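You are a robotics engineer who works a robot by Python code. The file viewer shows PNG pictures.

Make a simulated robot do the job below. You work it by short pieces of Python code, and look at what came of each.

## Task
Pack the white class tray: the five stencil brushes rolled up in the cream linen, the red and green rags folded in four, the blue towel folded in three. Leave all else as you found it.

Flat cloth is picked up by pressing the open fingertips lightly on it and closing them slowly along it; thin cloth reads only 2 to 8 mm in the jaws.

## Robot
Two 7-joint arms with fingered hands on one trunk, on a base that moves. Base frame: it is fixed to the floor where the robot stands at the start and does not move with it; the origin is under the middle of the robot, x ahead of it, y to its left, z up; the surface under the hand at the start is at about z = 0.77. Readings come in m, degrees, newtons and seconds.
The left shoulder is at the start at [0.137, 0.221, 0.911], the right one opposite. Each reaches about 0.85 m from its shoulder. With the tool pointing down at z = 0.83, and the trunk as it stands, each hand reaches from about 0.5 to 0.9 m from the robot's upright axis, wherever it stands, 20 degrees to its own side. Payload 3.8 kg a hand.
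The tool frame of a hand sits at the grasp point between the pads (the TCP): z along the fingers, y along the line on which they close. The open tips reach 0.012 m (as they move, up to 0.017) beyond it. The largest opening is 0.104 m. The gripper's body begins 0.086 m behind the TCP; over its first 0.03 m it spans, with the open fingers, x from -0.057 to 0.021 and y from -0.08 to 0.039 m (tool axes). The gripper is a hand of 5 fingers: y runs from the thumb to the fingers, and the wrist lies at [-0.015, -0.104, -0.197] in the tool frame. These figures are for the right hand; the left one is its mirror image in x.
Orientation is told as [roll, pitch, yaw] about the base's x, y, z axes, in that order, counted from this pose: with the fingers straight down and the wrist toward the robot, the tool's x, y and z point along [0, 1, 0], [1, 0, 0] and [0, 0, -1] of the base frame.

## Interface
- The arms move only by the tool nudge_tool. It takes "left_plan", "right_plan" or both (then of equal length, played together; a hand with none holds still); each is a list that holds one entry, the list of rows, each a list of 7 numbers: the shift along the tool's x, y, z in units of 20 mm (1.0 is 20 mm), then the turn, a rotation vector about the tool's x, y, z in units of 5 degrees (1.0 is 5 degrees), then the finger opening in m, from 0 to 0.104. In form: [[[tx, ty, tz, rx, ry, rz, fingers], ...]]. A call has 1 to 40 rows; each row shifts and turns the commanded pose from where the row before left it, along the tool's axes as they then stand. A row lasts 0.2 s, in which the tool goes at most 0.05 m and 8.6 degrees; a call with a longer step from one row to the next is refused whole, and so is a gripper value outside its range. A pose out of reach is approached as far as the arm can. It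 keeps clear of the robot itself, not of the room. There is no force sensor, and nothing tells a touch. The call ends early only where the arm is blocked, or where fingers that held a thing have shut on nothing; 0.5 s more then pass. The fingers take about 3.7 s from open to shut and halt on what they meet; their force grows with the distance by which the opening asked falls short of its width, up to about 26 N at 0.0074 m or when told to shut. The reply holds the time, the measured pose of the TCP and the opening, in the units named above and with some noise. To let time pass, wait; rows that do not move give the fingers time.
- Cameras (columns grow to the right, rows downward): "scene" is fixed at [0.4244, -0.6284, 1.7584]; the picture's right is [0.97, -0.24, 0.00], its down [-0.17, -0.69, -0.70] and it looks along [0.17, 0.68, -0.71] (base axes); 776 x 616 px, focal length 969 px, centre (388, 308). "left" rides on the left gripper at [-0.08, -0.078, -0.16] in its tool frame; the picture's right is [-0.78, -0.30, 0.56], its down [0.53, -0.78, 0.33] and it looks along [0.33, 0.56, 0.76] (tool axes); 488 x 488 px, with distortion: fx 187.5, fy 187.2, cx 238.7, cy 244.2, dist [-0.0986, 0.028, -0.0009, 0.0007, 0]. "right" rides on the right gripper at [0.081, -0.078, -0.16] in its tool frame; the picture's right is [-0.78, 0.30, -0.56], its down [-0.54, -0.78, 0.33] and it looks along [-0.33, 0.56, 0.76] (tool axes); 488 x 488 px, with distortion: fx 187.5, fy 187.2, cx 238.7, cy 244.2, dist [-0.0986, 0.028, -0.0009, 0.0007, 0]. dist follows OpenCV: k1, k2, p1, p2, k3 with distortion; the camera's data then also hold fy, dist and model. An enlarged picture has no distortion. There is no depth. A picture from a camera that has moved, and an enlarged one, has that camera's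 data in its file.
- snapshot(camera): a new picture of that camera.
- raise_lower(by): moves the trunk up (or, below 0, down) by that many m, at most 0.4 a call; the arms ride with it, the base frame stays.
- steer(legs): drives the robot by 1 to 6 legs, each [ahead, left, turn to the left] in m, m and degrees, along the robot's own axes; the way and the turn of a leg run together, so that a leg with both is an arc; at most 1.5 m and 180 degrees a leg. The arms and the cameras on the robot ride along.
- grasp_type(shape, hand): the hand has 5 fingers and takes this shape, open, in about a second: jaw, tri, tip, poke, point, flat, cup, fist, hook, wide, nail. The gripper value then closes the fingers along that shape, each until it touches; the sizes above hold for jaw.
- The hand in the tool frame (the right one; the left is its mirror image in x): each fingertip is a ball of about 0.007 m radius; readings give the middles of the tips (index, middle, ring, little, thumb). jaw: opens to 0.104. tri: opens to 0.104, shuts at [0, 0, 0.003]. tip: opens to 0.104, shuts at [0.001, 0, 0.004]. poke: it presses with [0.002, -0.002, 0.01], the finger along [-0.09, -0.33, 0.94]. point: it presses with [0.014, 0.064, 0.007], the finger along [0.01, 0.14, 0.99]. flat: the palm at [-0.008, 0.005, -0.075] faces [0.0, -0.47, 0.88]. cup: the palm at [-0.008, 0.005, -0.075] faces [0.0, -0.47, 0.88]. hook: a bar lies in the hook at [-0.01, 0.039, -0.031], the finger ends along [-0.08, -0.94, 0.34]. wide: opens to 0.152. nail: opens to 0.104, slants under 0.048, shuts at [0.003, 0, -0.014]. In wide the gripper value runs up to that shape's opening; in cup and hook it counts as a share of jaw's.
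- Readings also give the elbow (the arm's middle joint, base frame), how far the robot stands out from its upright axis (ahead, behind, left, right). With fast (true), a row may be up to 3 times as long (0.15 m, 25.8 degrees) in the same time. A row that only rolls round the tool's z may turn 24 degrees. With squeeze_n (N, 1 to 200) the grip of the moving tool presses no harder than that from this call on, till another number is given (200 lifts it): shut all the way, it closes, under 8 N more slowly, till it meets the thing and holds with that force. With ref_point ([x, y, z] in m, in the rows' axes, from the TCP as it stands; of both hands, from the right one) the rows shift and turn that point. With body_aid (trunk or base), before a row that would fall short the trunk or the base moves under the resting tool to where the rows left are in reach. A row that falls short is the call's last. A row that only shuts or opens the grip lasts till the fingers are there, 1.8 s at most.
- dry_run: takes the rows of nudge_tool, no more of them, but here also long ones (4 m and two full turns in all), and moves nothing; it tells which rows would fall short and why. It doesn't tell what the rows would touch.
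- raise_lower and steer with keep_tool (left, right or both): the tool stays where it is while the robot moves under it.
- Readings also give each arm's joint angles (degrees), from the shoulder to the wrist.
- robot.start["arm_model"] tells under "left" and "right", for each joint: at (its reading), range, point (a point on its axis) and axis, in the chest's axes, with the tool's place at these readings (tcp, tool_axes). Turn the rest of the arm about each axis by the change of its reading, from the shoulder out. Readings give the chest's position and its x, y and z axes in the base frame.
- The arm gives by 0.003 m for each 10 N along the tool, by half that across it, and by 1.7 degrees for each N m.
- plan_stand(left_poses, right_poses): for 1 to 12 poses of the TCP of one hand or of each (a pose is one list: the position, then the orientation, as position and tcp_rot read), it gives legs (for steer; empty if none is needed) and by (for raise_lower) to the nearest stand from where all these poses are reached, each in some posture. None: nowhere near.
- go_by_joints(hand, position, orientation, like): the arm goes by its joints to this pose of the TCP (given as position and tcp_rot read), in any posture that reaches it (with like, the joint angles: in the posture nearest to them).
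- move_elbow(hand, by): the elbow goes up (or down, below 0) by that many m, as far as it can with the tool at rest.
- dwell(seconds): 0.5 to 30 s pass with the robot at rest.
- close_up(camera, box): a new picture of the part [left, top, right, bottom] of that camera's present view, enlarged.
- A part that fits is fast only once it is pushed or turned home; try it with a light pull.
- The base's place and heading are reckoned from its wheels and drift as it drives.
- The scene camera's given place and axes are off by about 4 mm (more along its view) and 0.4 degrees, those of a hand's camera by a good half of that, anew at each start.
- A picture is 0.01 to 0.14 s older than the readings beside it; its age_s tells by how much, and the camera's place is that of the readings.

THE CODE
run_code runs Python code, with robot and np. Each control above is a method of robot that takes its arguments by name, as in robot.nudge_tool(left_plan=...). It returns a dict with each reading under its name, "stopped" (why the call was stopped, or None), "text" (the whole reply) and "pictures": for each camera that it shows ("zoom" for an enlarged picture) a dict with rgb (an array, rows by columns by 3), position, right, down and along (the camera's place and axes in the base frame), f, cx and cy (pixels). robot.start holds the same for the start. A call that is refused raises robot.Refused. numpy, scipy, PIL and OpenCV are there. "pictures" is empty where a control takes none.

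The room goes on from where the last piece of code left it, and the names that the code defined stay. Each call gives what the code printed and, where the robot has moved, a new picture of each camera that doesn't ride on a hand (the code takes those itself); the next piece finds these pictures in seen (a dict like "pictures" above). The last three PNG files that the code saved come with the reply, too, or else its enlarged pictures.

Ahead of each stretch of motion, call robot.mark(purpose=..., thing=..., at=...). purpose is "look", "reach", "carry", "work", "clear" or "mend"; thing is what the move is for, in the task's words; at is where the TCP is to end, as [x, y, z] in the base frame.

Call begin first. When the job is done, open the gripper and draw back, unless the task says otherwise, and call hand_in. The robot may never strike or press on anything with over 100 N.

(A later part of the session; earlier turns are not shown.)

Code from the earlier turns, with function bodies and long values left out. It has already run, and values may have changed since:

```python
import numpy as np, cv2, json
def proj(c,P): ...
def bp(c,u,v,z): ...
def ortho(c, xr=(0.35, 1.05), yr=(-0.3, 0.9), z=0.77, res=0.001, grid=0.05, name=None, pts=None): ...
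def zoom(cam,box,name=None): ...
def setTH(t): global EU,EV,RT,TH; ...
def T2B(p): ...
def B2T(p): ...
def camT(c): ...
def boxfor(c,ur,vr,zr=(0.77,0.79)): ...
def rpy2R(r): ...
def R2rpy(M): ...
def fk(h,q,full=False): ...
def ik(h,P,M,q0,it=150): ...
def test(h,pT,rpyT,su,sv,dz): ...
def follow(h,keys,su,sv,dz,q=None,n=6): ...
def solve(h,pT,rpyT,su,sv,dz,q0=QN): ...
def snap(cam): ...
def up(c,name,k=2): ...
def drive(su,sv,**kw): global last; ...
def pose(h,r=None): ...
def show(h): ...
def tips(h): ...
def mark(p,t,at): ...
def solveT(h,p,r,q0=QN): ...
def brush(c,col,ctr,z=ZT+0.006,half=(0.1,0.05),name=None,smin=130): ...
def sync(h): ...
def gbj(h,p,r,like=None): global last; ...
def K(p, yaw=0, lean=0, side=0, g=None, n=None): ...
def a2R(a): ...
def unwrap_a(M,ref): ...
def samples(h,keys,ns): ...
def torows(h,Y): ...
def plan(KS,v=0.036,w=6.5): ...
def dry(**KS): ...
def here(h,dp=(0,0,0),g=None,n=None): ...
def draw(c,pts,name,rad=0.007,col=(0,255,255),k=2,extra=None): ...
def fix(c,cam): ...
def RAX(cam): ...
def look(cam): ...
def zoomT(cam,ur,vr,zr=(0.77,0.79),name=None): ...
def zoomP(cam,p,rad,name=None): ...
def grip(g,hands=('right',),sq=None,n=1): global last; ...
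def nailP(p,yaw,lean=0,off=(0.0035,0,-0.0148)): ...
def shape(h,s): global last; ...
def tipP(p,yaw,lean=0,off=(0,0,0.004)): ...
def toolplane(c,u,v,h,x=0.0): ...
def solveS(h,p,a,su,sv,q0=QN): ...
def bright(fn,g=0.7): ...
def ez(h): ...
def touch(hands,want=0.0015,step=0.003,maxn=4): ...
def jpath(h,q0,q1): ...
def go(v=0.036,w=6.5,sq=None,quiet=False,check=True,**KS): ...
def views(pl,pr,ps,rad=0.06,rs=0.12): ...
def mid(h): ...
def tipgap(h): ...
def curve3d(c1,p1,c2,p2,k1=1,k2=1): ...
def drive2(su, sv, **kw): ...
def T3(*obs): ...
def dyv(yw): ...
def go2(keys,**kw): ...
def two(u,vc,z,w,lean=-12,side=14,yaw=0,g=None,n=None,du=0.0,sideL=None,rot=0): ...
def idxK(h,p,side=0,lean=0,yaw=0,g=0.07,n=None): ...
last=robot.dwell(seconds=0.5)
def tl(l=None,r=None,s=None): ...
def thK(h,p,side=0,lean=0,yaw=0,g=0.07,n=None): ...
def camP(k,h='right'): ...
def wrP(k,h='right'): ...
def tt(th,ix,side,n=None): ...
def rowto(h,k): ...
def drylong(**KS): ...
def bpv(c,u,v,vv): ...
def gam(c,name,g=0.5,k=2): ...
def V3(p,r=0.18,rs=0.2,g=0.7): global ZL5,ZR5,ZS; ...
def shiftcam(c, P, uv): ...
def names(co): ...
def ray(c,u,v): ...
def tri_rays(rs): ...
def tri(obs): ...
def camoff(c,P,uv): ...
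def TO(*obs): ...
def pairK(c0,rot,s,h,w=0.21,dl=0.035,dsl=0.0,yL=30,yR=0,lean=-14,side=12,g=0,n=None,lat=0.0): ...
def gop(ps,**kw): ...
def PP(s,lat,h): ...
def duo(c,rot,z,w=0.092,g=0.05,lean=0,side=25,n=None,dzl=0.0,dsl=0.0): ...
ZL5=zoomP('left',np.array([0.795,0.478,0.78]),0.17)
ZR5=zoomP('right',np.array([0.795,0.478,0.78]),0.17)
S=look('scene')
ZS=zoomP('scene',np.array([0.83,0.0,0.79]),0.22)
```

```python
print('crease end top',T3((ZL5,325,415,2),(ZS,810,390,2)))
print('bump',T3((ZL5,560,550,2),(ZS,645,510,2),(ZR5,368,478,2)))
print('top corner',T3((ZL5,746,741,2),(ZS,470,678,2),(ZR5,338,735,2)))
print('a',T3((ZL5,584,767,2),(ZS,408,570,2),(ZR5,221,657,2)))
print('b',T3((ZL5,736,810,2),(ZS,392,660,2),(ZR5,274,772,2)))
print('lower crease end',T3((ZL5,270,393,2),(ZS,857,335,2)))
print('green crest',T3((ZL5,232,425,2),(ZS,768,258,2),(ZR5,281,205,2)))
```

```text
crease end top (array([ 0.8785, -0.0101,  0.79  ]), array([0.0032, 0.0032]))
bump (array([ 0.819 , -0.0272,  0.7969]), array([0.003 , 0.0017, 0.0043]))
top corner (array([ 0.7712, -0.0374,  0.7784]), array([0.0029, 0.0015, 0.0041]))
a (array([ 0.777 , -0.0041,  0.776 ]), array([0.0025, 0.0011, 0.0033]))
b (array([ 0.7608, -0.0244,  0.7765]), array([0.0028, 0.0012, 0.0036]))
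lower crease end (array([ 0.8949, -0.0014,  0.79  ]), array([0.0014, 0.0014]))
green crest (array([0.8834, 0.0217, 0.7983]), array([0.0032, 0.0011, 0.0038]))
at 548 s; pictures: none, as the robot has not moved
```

```python
qL=np.array(last['left_joints'] if 'left_joints' in last else [113.2,30.3,-116.4,84.2,55.1,-30.3,88.6]);qR=np.array([93.3,40.5,-89.3,86.6,53.2,-38.5,67.1])
print([k for k in last.keys()])
def sK(h,k,q0=None):
    q0=(qL if h=='left' else qR) if q0 is None else q0
    r=solveT(h,k['p'],k['a'],q0);print(h,k['p'].round(3),k['a'],r);return r[0]
for s in (0,8):
    sK('left',thK('left',(0.83,-0.01,0.792),side=s,lean=-22,yaw=-76,g=0.05))
sK('left',K((0.82,-0.07,0.95),yaw=-70,lean=-30))
sK('left',K((0.80,-0.04,1.13),yaw=-55,lean=-30))
sK('left',K((0.70,0.2,1.13),yaw=-25,lean=-25))
sK('left',K((0.62,0.34,1.08),yaw=0,lean=-20))
sK('left',K((0.66,0.34,1.08),yaw=0,lean=-20))
sK('left',K((0.93,0.34,0.80),yaw=0,lean=-25))
for c in [(0.78,0.30),(0.78,0.34),(0.76,0.36),(0.80,0.36)]:
    for rot in (0,15):
        L,R=duo(c,rot,0.78);sK('left',L);sK('right',R)
```

```text
['stopped', 'text', 'time_s', 'left_position', 'left_tcp_rot', 'left_finger_gap', 'left_shape', 'left_fingertips', 'left_joint angles', 'left_elbow', 'right_position', 'right_tcp_rot', 'right_finger_gap', 'right_shape', 'right_fingertips', 'right_joint angles', 'right_elbow', "left joints allow a turn about the tool's z of", "right joints allow a turn about the tool's z of", 'trunk travel left (down, up)', 'robot x, y, heading', 'stands out', 'chest position', 'chest axes', 'pictures']
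left [ 0.837 -0.038  0.807] [  0. -22. -76.] (array([ 86.,  -2., -87.,  31., -44.,  44., 107.]), 0, 21, array([0.53, 0.29, 1.02]))
left [ 0.837 -0.038  0.807] [  8. -22. -76.] (array([ 90.,   6., -98.,  48., -42.,  28., 111.]), 0, 29, array([0.53, 0.32, 1.03]))
left [ 0.82 -0.07  0.95] [  0. -30. -70.] (array([ 109.,    9., -109.,   61.,  -18.,   22.,  118.]), 0, 32, array([0.54, 0.34, 1.13]))
left [ 0.8  -0.04  1.13] [  0. -30. -55.] (array([104.,  16., -67.,  77.,  78., -47.,   9.]), 0, 39, array([0.54, 0.38, 1.12]))
left [0.7  0.2  1.13] [  0. -25. -25.] (array([109.,  59., -66., 124.,  68., -67.,  46.]), 0, 20, array([0.42, 0.56, 1.13]))
left [0.62 0.34 1.08] [  0. -20.   0.] (array([105.,  87., -61., 144.,  68., -79.,  59.]), 5, 0, array([0.29, 0.62, 1.11]))
left [0.66 0.34 1.08] [  0. -20.   0.] (array([106.,  81., -66., 138.,  64., -77.,  58.]), 0, 6, array([0.32, 0.61, 1.12]))
left [0.93 0.34 0.8 ] [  0. -25.   0.] (array([ 72.,  42., -72.,  74.,  18., -35.,  62.]), 0, 65, array([0.46, 0.5 , 0.99]))
left [0.784 0.348 0.787] [-25.   0.   0.] (array([ 70.,  64., -72.,  93.,  76., -36.,  37.]), 0, 51, array([0.38, 0.58, 1.03]))
right [0.78  0.254 0.78 ] [25.  0.  0.] (array([ 71.,   6., -75.,  74.,  31., -56.,  79.]), 0, 29, array([ 0.5 , -0.12,  0.96]))
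left [0.772 0.346 0.787] [-25.   0.  15.] (array([ 68.,  67., -73., 104.,  50., -41.,  73.]), 0, 40, array([0.37, 0.58, 1.03]))
right [0.792 0.256 0.78 ] [25.  0. 15.] (array([ 75.,   6., -75.,  65.,  51., -46.,  53.]), 0, 29, array([ 0.51, -0.12,  0.97]))
left [0.784 0.388 0.787] [-25.   0.   0.] (array([ 68.,  67., -70.,  90.,  85., -36.,  27.]), 0, 54, array([0.37, 0.58, 1.03]))
right [0.78  0.294 0.78 ] [25.  0.  0.] (array([ 73.,  -1., -77.,  66.,  31., -55.,  80.]), 0, 22, array([ 0.5 , -0.08,  0.97]))
left [0.772 0.386 0.787] [-25.   0.  15.] (array([ 68.,  71., -73., 101.,  57., -37.,  65.]), 0, 43, array([0.36, 0.59, 1.04]))
right [0.792 0.296 0.78 ] [25.  0. 15.] (array([ 77.,  -2., -77.,  57.,  51., -45.,  54.]), 0, 21, array([ 0.51, -0.08,  0.98]))
left [0.764 0.408 0.787] [-25.   0.   0.] (array([ 67.,  72., -71.,  93.,  88., -34.,  24.]), 0, 51, array([0.35, 0.59, 1.04]))
right [0.76  0.314 0.78 ] [25.  0.  0.] (array([ 73.,  -3., -77.,  67.,  29., -57.,  84.]), 0, 20, array([ 0.5 , -0.07,  0.96]))
left [0.752 0.406 0.787] [-25.   0.  15.] (array([ 67.,  76., -74., 104.,  59., -34.,  64.]), 0, 40, array([0.34, 0.6 , 1.05]))
right [0.772 0.316 0.78 ] [25.  0. 15.] (array([ 76.,  -3., -78.,  59.,  47., -46.,  59.]), 0, 20, array([ 0.51, -0.07,  0.98]))
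left [0.804 0.408 0.787] [-25.   0.   0.] (array([ 67.,  64., -67.,  83.,  90., -38.,  19.]), 0, 61, array([0.38, 0.57, 1.02]))
right [0.8   0.314 0.78 ] [25.  0.  0.] (array([ 77.,  -8., -78.,  54.,  35., -51.,  78.]), 0, 15, array([ 0.51, -0.05,  0.98]))
left [0.792 0.406 0.787] [-25.   0.  15.] (array([ 69.,  69., -73.,  95.,  64., -36.,  58.]), 0, 49, array([0.37, 0.59, 1.03]))
right [0.812 0.316 0.78 ] [25.  0. 15.] (array([ 80., -10., -78.,  42.,  57., -41.,  47.]), 0, 13, array([ 0.51, -0.04,  1.  ]))
at 548 s; pictures: none, as the robot has not moved
```

```python
kL=thK('left',(0.836,-0.004,0.808),side=6,lean=-22,yaw=-76,g=0.05,n=4)
print(camP(kL,'left'),wrP(kL,'left'))
mark('mend','red rag (open the untidy second fold)',kL['p'])
go(left=[K((0.865,0.105,0.895),yaw=-35,lean=-17,side=-8,g=0.045,n=6),K((0.848,-0.005,0.868),yaw=-72,lean=-21,side=4,g=0.05,n=6),kL],
   right=[K((0.775,-0.055,0.92),yaw=0,lean=-12,side=22,g=0.04),K((0.69,-0.08,0.93),yaw=0,lean=-12,side=20,g=0.05),K((0.68,-0.08,0.93),yaw=0,lean=-12,side=20,g=0.05)])
print(tips('left').round(4))
V3(np.array([0.83,-0.02,0.79]),r=0.08,rs=0.09)
```

```text
[0.7171749  0.06916855 0.93340817] [0.79598421 0.13174335 0.96709031]
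left [ 0.8431 -0.0317  0.8227] [  5.9 -22.1 -75.9] gap 0.049 q [84.8, 5.4, -82.3, 45.4, 120.3, -36.4, -62.9] elbow [0.53 0.32 1.02] t 551.6
   err mm [ 0.3  0.5 -0.2] rows 16
right [ 0.6802 -0.08    0.93  ] [ 20.1 -12.1  -0.3] gap 0.0493 q [94.5, 81.3, -85.3, 133.8, 52.6, -46.9, 71.4] elbow [ 0.31 -0.4   1.09] t 551.6
   err mm [ 0.2 -0.   0. ] rows 16
[[ 0.8518 -0.0619  0.8305]
 [ 0.8421 -0.0097  0.8659]
 [ 0.8547  0.001   0.8734]
 [ 0.8641  0.0066  0.8799]
 [ 0.8366 -0.0044  0.808 ]]
at 552 s; pictures: scene, a.png, b.png, c.png
```

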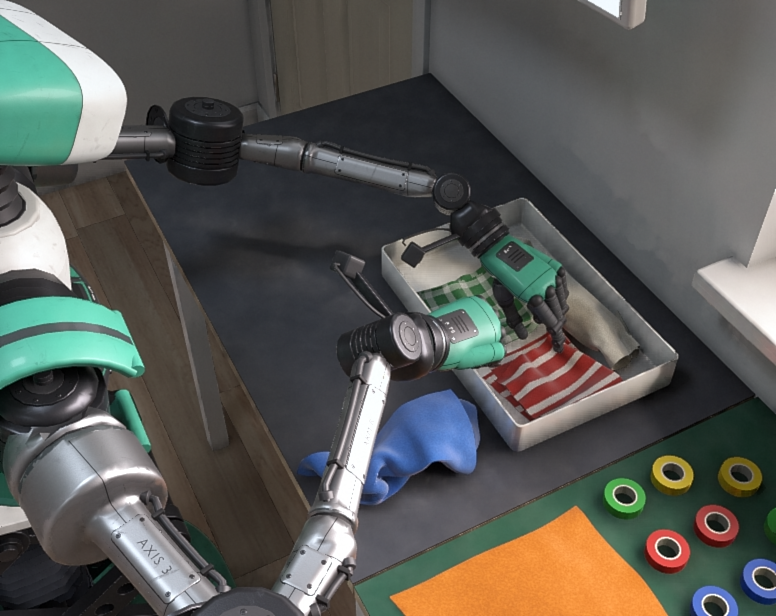

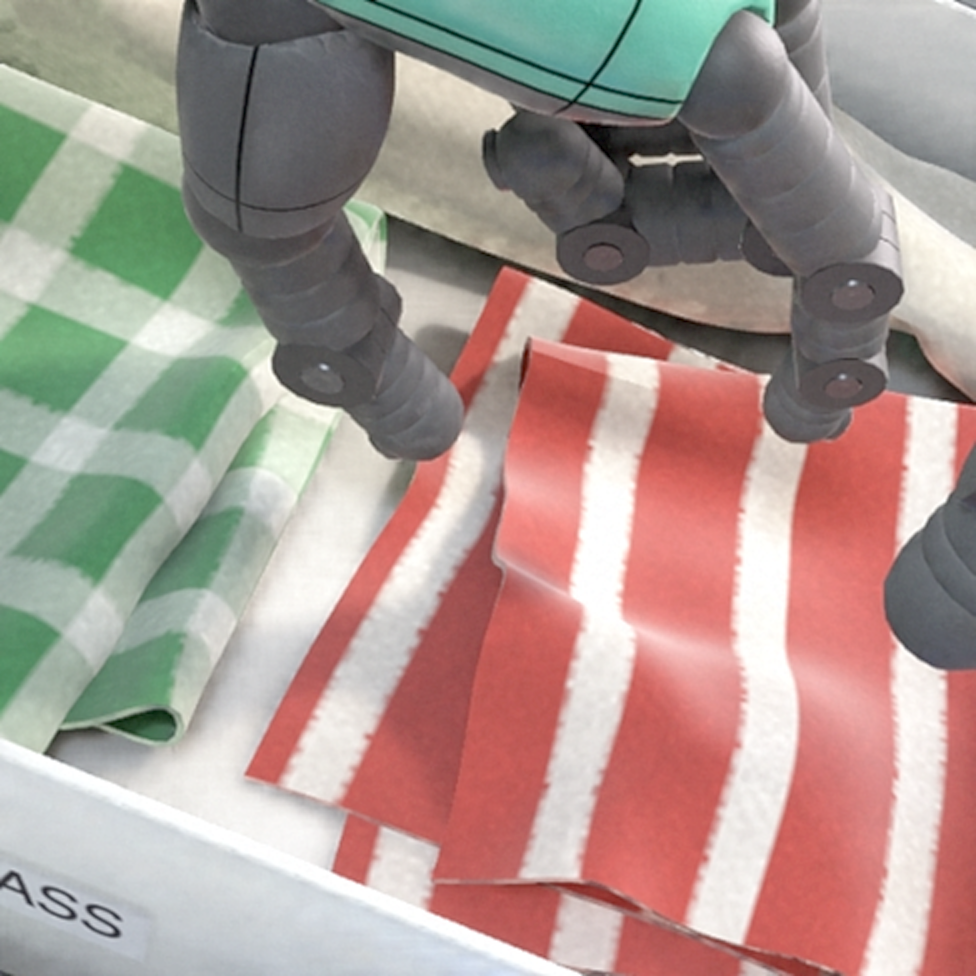

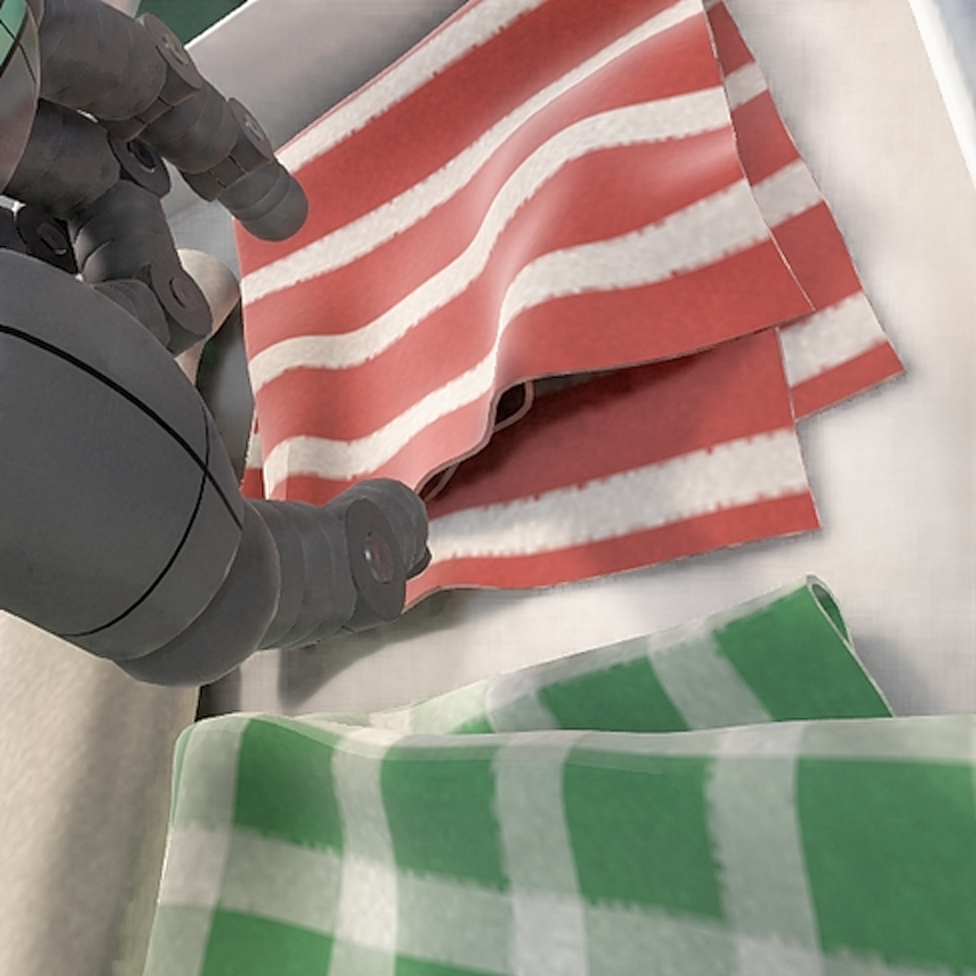

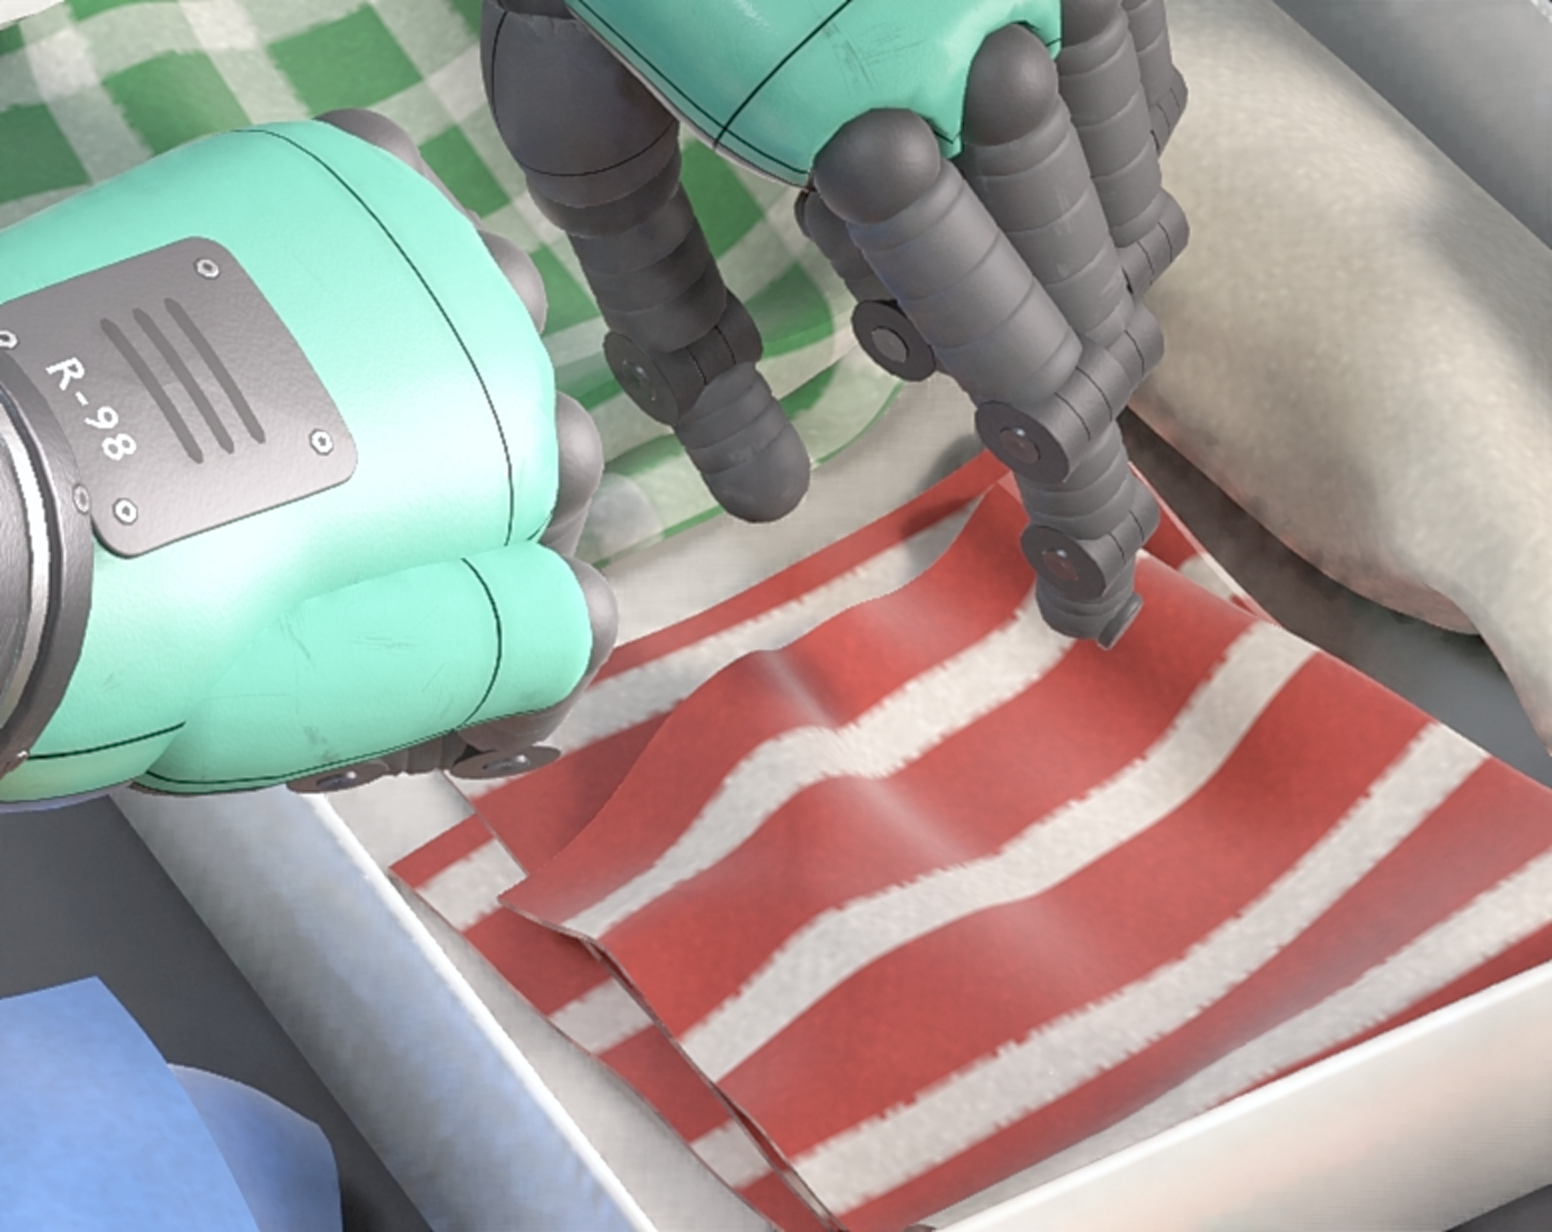

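```python
TH=tips('left')[4]
oR=camoff(ZR5,TH,(426,423));oS=camoff(ZS,TH,(762,475));oL=camoff(ZL5,TH,(392,515))
print(oR.round(4),oS.round(4),oL.round(4))
print('bump',TO((ZR5,(497,558),oR),(ZL5,(503,387),oL*0),(ZS,(765,650),oS)))
print('topcorner',TO((ZR5,(435,882),oR),(ZL5,(815,311),oL*0),(ZS,(499,899),oS)))
print('a',TO((ZR5,(245,776),oR),(ZL5,(820,529),oL*0)))
print('creaseend',TO((ZR5,(528,340),oR),(ZS,(998,483),oS)))
Z2=zoomP('left',np.array([0.835,-0.022,0.79]),0.035);gam(Z2,'a.png',0.6,2)
```

```text
[0.0083 0.0003 0.0076] [0.0023 0.0012 0.0023] [0.0023 0.0009 0.0017]
bump (array([ 0.8211, -0.0266,  0.7998]), array([0.003 , 0.0032, 0.0023]))
topcorner (array([ 0.7731, -0.0366,  0.7808]), array([0.0015, 0.0018, 0.0009]))
a (array([ 0.7778, -0.0024,  0.781 ]), array([0.0014, 0.0014]))
creaseend (array([ 0.8761, -0.0107,  0.7941]), array([0.0009, 0.0009]))
at 552 s; pictures: a.png
```

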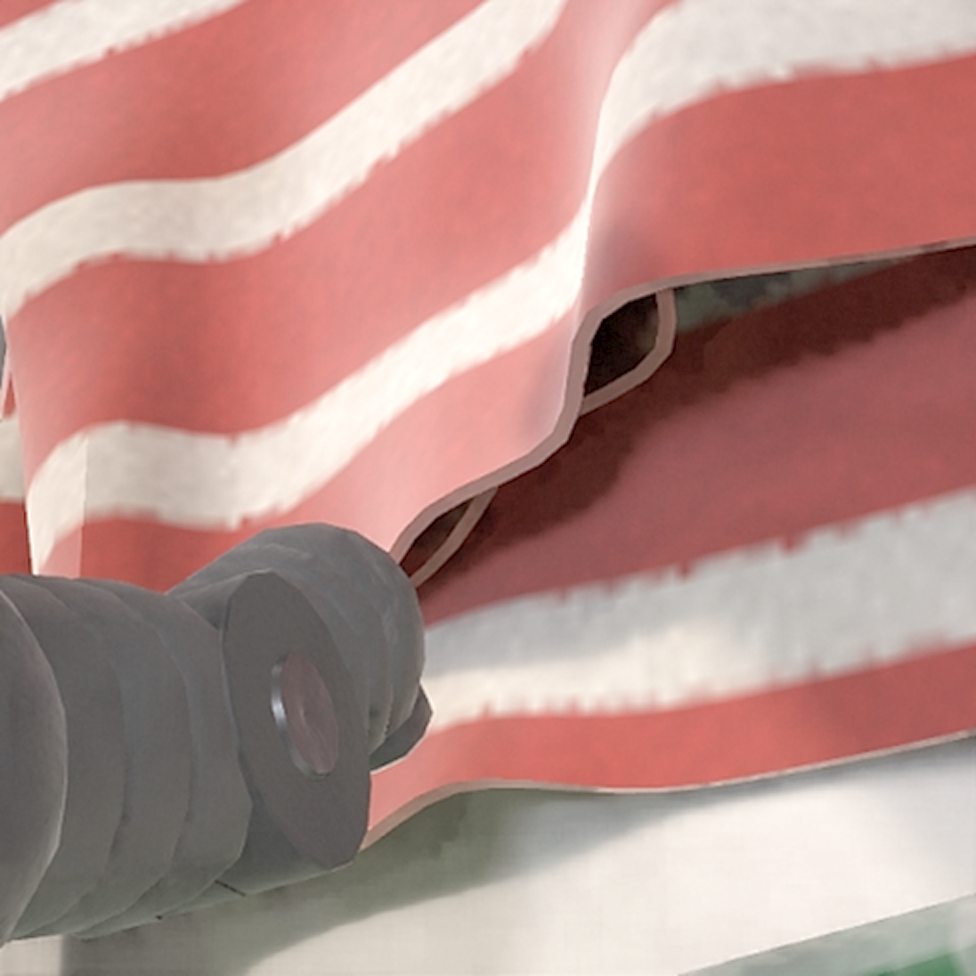

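```python
def onplane(c,uv,P0,n,o=np.zeros(3)):
    d=ray(c,uv[0]/2,uv[1]/2);a=np.array(c['position'])+o
    return a+d*((P0-a)@n)/(d@n)
fw=np.array([np.cos(np.radians(-76)),np.sin(np.radians(-76)),0])
oL2=camoff(Z2,TH,(312,632));print(oL2.round(4))
B0=np.array([0.8211,-0.0266,0.7998])
for nm,uv in [('peak',(630,292)),('loop right',(668,325)),('loop bottom',(600,403)),('mid',(615,345)),('top dip',(555,450)),('top2',(450,505)),('inner2',(440,560))]:
    print(nm,[onplane(Z2,uv,B0+d*fw,fw,oL2).round(4).tolist() for d in (0,0.004)])
print('IP disc',TO((ZR5,(323,377),oR),(ZS,(638,375),oS),(ZL5,(378,555),oL)))
for nm,uv in [('a edge',(600,792)),('a edge hump',(480,785))]:
    print(nm,onplane(Z2,uv,np.array([0.82,-0.004,0.78]),np.array([0,1.,0]),oL2).round(4))
```

```text
[ 0.0008 -0.0004  0.001 ]
peak [[0.8161, -0.0278, 0.8008], [0.8195, -0.0311, 0.7964]]
loop right [[0.8164, -0.0278, 0.796], [0.8198, -0.031, 0.7914]]
loop bottom [[0.825, -0.0256, 0.7925], [0.8287, -0.0288, 0.7878]]
mid [[0.8203, -0.0268, 0.7969], [0.8238, -0.03, 0.7924]]
top dip [[0.8306, -0.0242, 0.7905], [0.8345, -0.0274, 0.7857]]
top2 [[0.84, -0.0219, 0.791], [0.8442, -0.025, 0.7863]]
inner2 [[0.845, -0.0206, 0.7861], [0.8493, -0.0237, 0.7812]]
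IP disc (array([0.8234, 0.0101, 0.823 ]), array([0.0001, 0.0008, 0.0007]))
a edge [ 0.835  -0.004   0.7786]
a edge hump [ 0.8423 -0.004   0.7832]
at 552 s; pictures: none, as the robot has not moved
```

```python
M0=np.array([0.8228,-0.029,0.7938])
LP=dict(side=6,lean=-36,yaw=-76,g=0.05)
k=thK('left',M0-0.013*fw+np.array([0.002,0,0.0005]),n=6,**LP)
print(camP(k,'left'),wrP(k,'left'))
mark('mend','red rag (unroll the tucked corner)',k['p'])
go(left=[k])
print(tips('left')[4].round(4))
Z2=zoomP('left',M0,0.04);gam(Z2,'a.png',0.6,2)
Z3=zoomP('right',M0,0.05);gam(Z3,'b.png',0.6,2)
Z4=zoomP('scene',M0,0.06);gam(Z4,'c.png',0.7,1)
```

```text
[0.69620701 0.08334543 0.89185336] [0.77334433 0.1526262  0.91445886]
left [ 0.8275 -0.0385  0.8151] [  6.  -36.1 -76. ] gap 0.049 q [72.2, 9.5, -69.1, 52.7, 126.0, -32.2, -79.3] elbow [0.51 0.35 0.96] t 553.3
   err mm [ 0.2  1.8 -0.7] rows 6
[ 0.8222 -0.0155  0.7941]
at 553 s; pictures: scene, a.png, b.png, c.png
```

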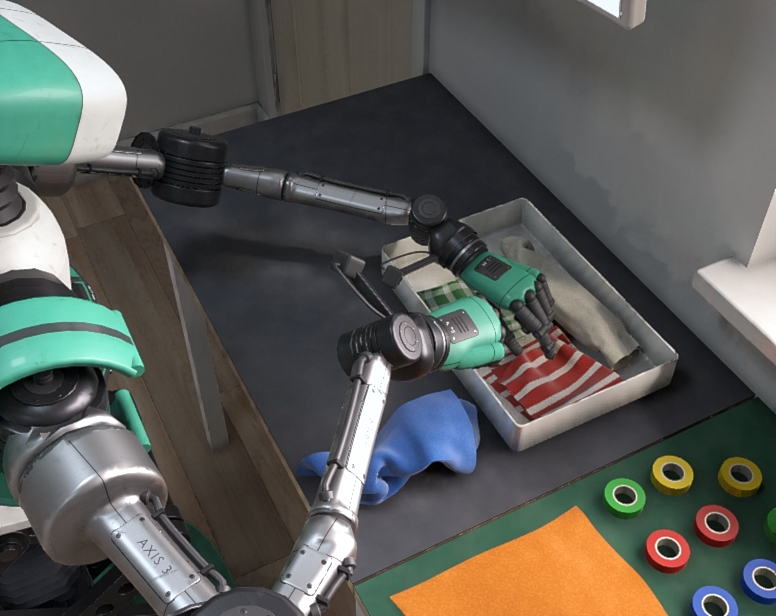

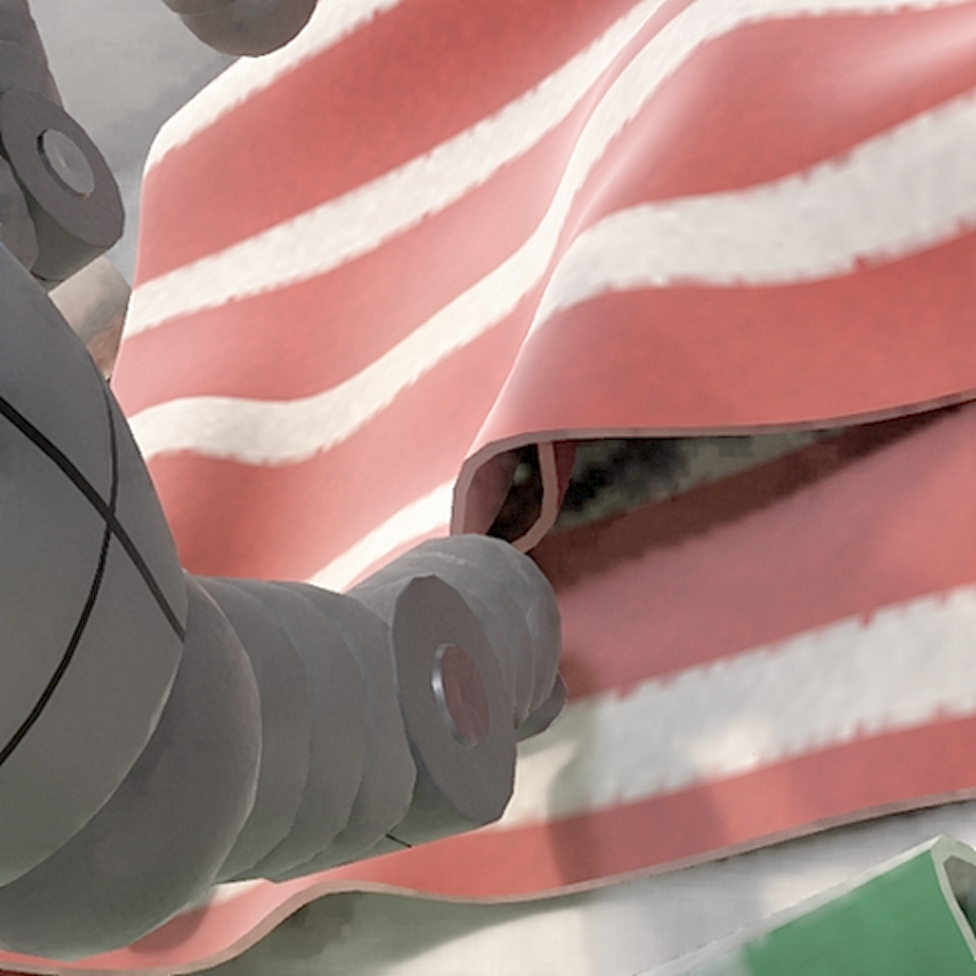

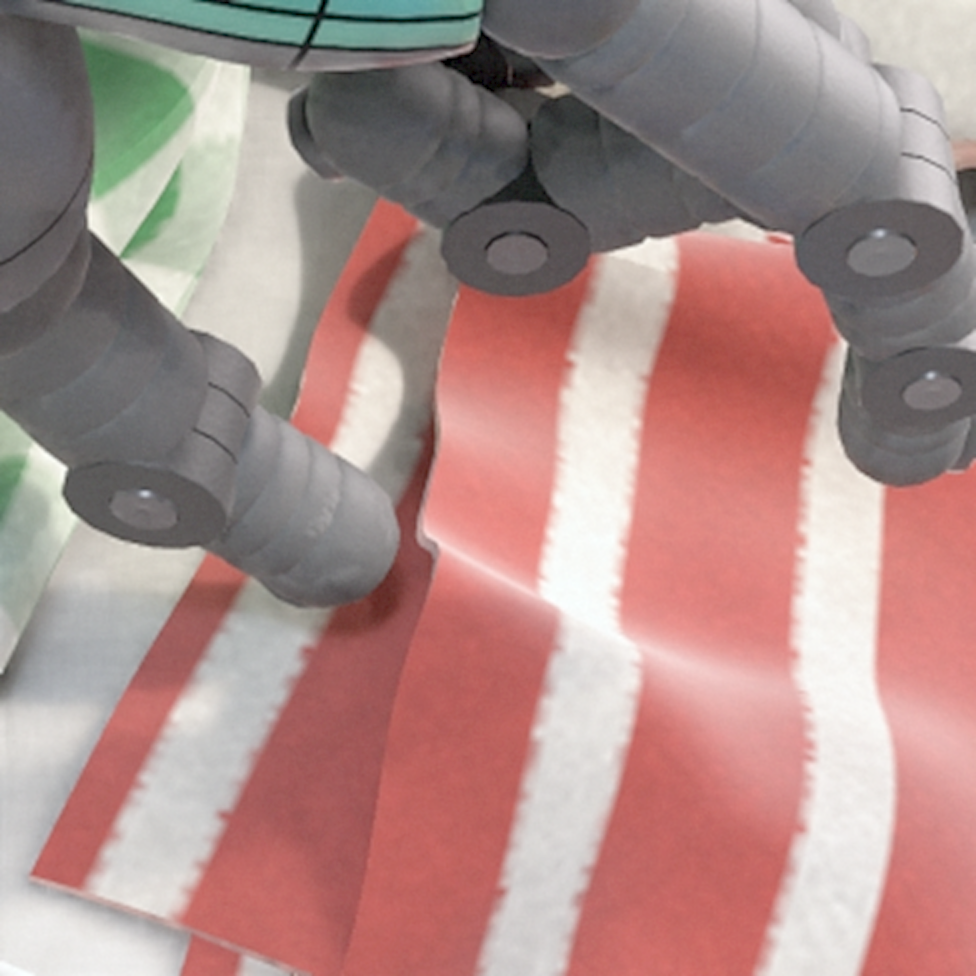

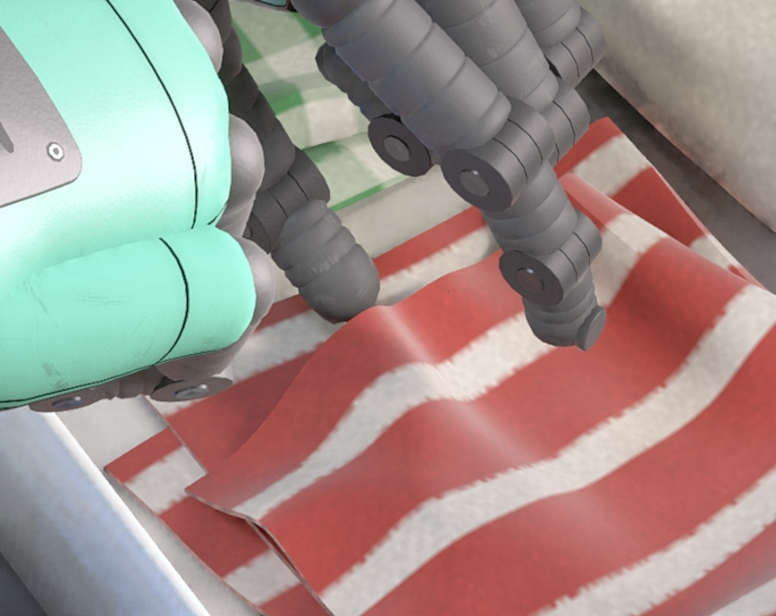

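```python
TH=tips('left')[4]
oL2=camoff(Z2,TH,(472,622));oR=camoff(Z3,TH,(332,540));oS=camoff(Z4,TH,(340*2,283*2));print(oL2.round(4),oR.round(4),oS.round(4))
print('peak',TO((Z2,(505,440),oL2),(Z3,(432,548),oR),(Z4,(378*2,306*2),oS)))
print('c',TO((Z4,(186*2,491*2),oS),(ZL5,(815,311),oL)))
e0=np.array([0.8211,-0.0266,0.7998]);e1=np.array([0.7731,-0.0366,0.7808]);ed=(e1-e0)[:2];ed/=np.linalg.norm(ed);nn=np.array([-ed[1],ed[0],0])
for uv in [(505,440),(600,435),(700,432),(800,424),(900,407)]:
    print(uv,onplane(Z2,uv,e0,nn,oL2).round(4))
for uv in [(600,885),(800,832),(950,797)]:
    print('a edge',onplane(Z2,uv,np.array([0.82,-0.003,0.78]),np.array([0,1.,0]),oL2).round(4))
```

```text
[ 0.001  -0.      0.0014] [ 0.0085 -0.0004  0.0069] [0.0027 0.0007 0.002 ]
peak (array([ 0.8205, -0.0277,  0.7998]), array([0.0026, 0.0021, 0.0017]))
c (array([ 0.7745, -0.0374,  0.7796]), array([0.0001, 0.0001]))
(505, 440) [ 0.8169 -0.0275  0.8001]
(600, 435) [ 0.8103 -0.0289  0.796 ]
(700, 432) [ 0.8036 -0.0302  0.7917]
(800, 424) [ 0.7968 -0.0317  0.7878]
(900, 407) [ 0.7896 -0.0332  0.7848]
a edge [ 0.8202 -0.003   0.7766]
a edge [ 0.7997 -0.003   0.7779]
a edge [ 0.7866 -0.003   0.7782]
at 553 s; pictures: none, as the robot has not moved
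```

```python
k1=thK('left',(0.8105,-0.0175,0.7882),n=3,**LP);k2=thK('left',(0.8130,-0.0365,0.7878),n=5,**LP)
mark('mend','red rag (lift the top layer off the tucked corner)',k2['p'])
go(left=[k1,k2])
print(tips('left')[4].round(4))
def V3r(P,r=0.06):
    global Z2,Z3,Z4
    Z2=zoomP('left',P,r);gam(Z2,'a.png',0.6,2)
    Z3=zoomP('right',P,r*1.2);gam(Z3,'b.png',0.6,2)
    Z4=zoomP('scene',P,r*1.4);gam(Z4,'c.png',0.7,1)
V3r(np.array([0.81,-0.035,0.79]))
```

```text
left [ 0.8186 -0.0588  0.8106] [  5.9 -35.9 -76. ] gap 0.0496 q [72.6, 7.6, -71.7, 52.4, 127.0, -29.5, -78.9] elbow [0.51 0.33 0.96] t 555.4
   err mm [0.  1.6 1.3] rows 8
[ 0.8125 -0.0351  0.7887]
at 555 s; pictures: scene, a.png, b.png, c.png
```

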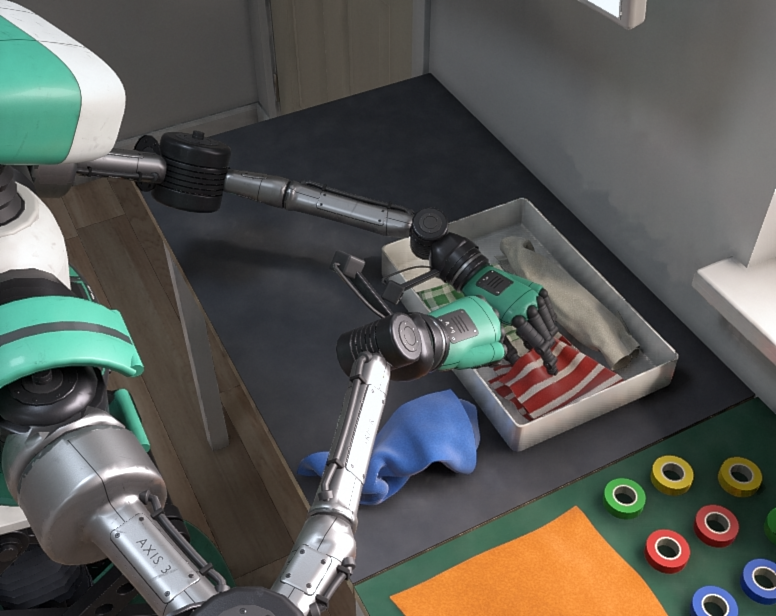

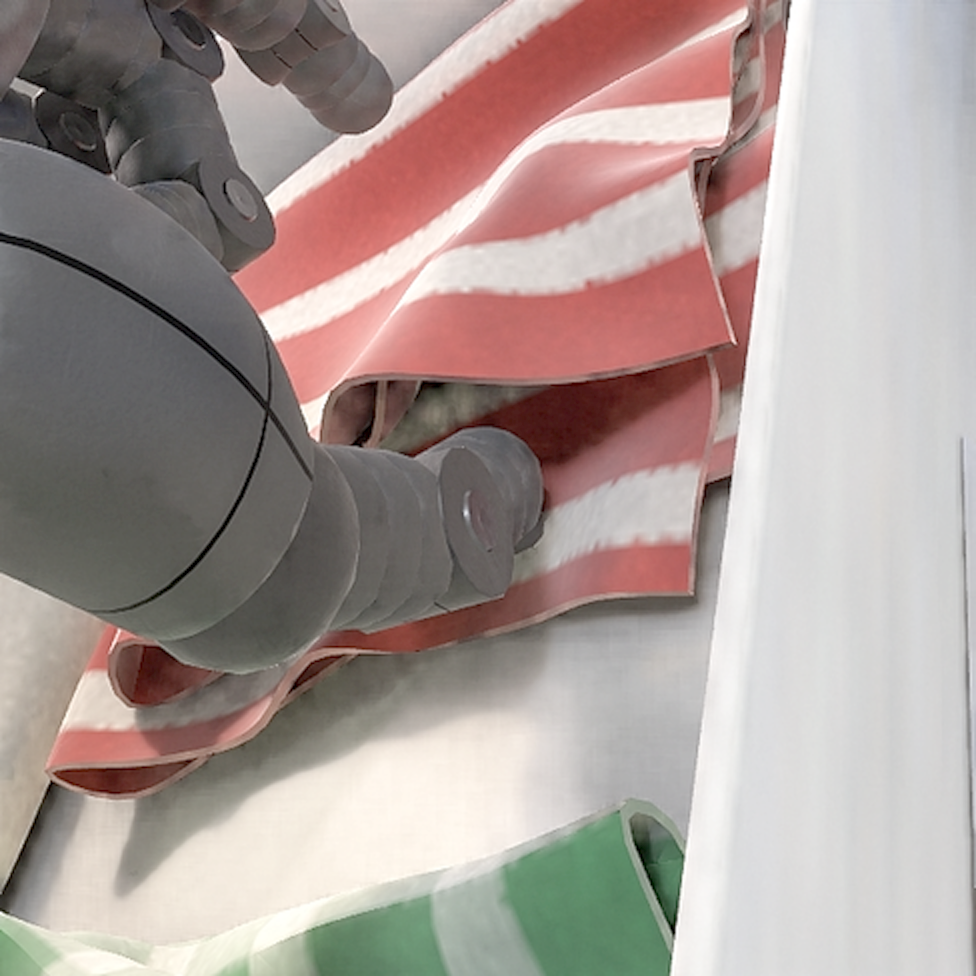

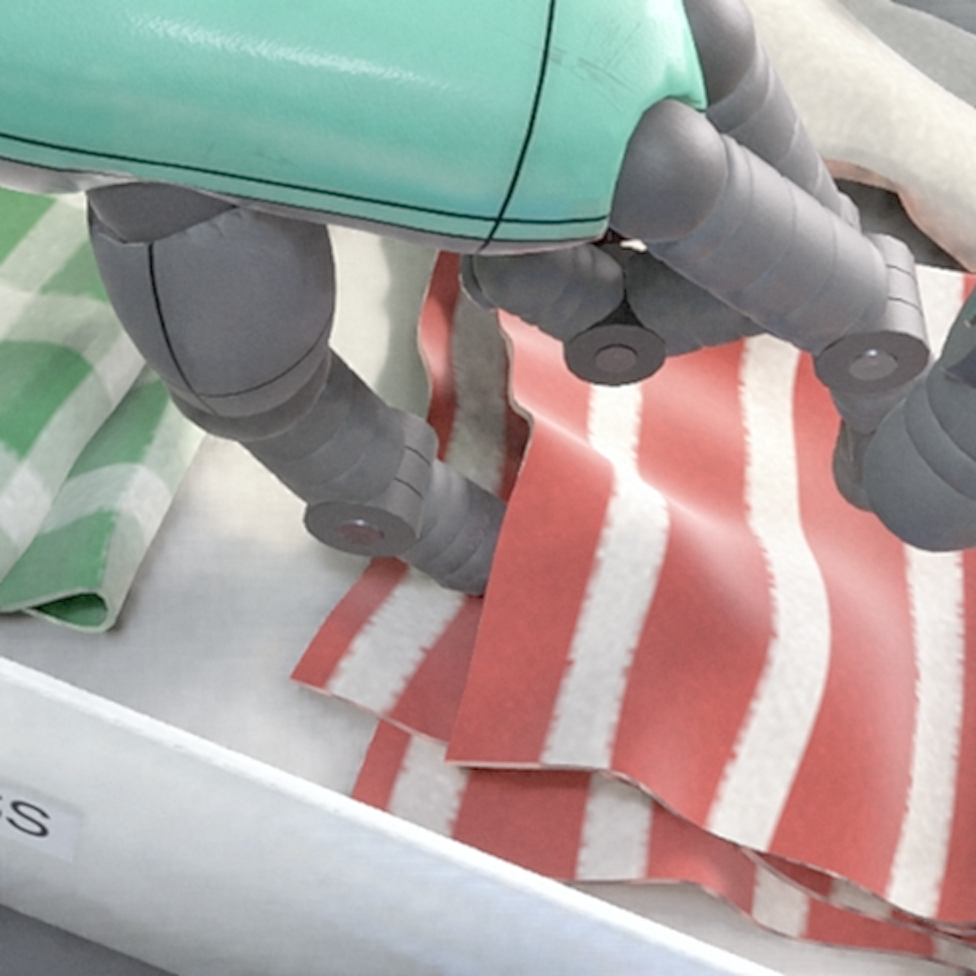

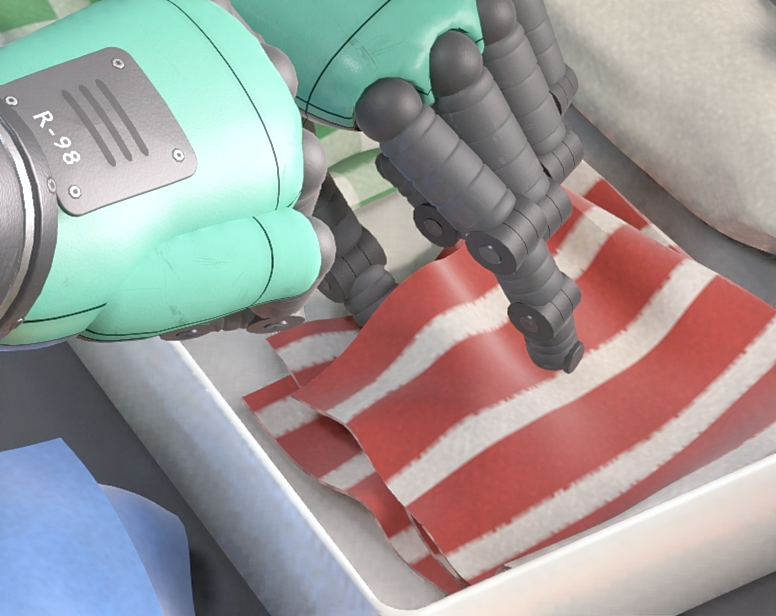

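```python
TH=tips('left')[4]
def pj(c,P,o=np.zeros(3),k=2): return np.array(proj(c,np.array(P)-o))*k
print(pj(Z2,TH,oL2),pj(Z3,TH,oR),pj(Z4,TH,oS,1))
def onedge(c1,uv,o1,c2,poly,o2,k2=2):
    d=ray(c1,uv[0]/2,uv[1]/2);a=np.array(c1['position'])+o1;best=None
    poly=np.array(poly,float)
    for t in np.arange(0.05,0.6,0.0003):
        P=a+t*d;q=pj(c2,P,o2,k2).ravel()
        for i in range(len(poly)-1):
            s=poly[i+1]-poly[i];w=np.clip((q-poly[i])@s/(s@s),0,1);e=np.linalg.norm(poly[i]+w*s-q)
            if best is None or e<best[0]:best=(e,P)
    return best[1].round(4),round(best[0],1)
poly=[(530,420),(518,480),(497,550),(475,650),(447,762)]
for uv in [(350,381),(420,378),(490,382),(560,382),(640,366),(735,345)]:
    print(uv,onedge(Z2,uv,oL2,Z3,poly,oR))
print('a',TO((Z2,(694,596),oL2),(Z3,(290,678),oR),(Z4,(265*2,338*2),oS)))
print('c',TO((Z2,(736,345),oL2),(Z3,(446,763),oR),(Z4,(292*2,398*2),oS)))
```

```text
[[493.79904047 486.61811859]] [[478.45220306 548.62051477]] [[390.21546907 320.84306309]]
(350, 381) (array([ 0.8168, -0.0359,  0.8124]), np.float64(0.3))
(420, 378) (array([ 0.8091, -0.0375,  0.8075]), np.float64(0.6))
(490, 382) (array([ 0.802 , -0.0387,  0.802 ]), np.float64(0.1))
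(560, 382) (array([ 0.7951, -0.0404,  0.7968]), np.float64(0.1))
(640, 366) (array([ 0.7855, -0.0423,  0.7932]), np.float64(0.3))
(735, 345) (array([ 0.7742, -0.0442,  0.7897]), np.float64(4.7))
a (array([ 0.7833, -0.0186,  0.7809]), array([0.0003, 0.0007, 0.0004]))
c (array([ 0.7749, -0.0449,  0.7884]), array([0.0005, 0.0011, 0.001 ]))
at 555 s; pictures: none, as the robot has not moved
```

```python
def TL(p,g,n,lean=-36,yaw=-76,side=6): return thK('left',p,side=side,lean=lean,yaw=yaw,g=g,n=n)
ks=[TL((0.8060,-0.039,0.7925),0.05,2),TL((0.8055,-0.0485,0.7945),0.045,3),TL((0.8050,-0.0495,0.808),0.024,4),TL((0.8045,-0.048,0.815),0.0,5),TL((0.8045,-0.048,0.815),0.0,2)]
mark('mend','red rag (lift the top layer off the tucked corner)',ks[-1]['p'])
go(left=ks,sq=12)
print(tips('left')[[0,4]].round(4))
V3r(np.array([0.81,-0.045,0.80]),0.07)
```

```text
left [ 0.8053 -0.0515  0.8223] [  6. -36. -76.] gap 0.0031 q [73.1, 12.6, -73.9, 61.1, 124.4, -26.5, -72.8] elbow [0.51 0.36 0.97] t 559.4
   err mm [0.  0.7 0.5] rows 16
[[ 0.8045 -0.0577  0.8218]
 [ 0.8035 -0.0456  0.8155]]
at 559 s; pictures: scene, a.png, b.png, c.png
```

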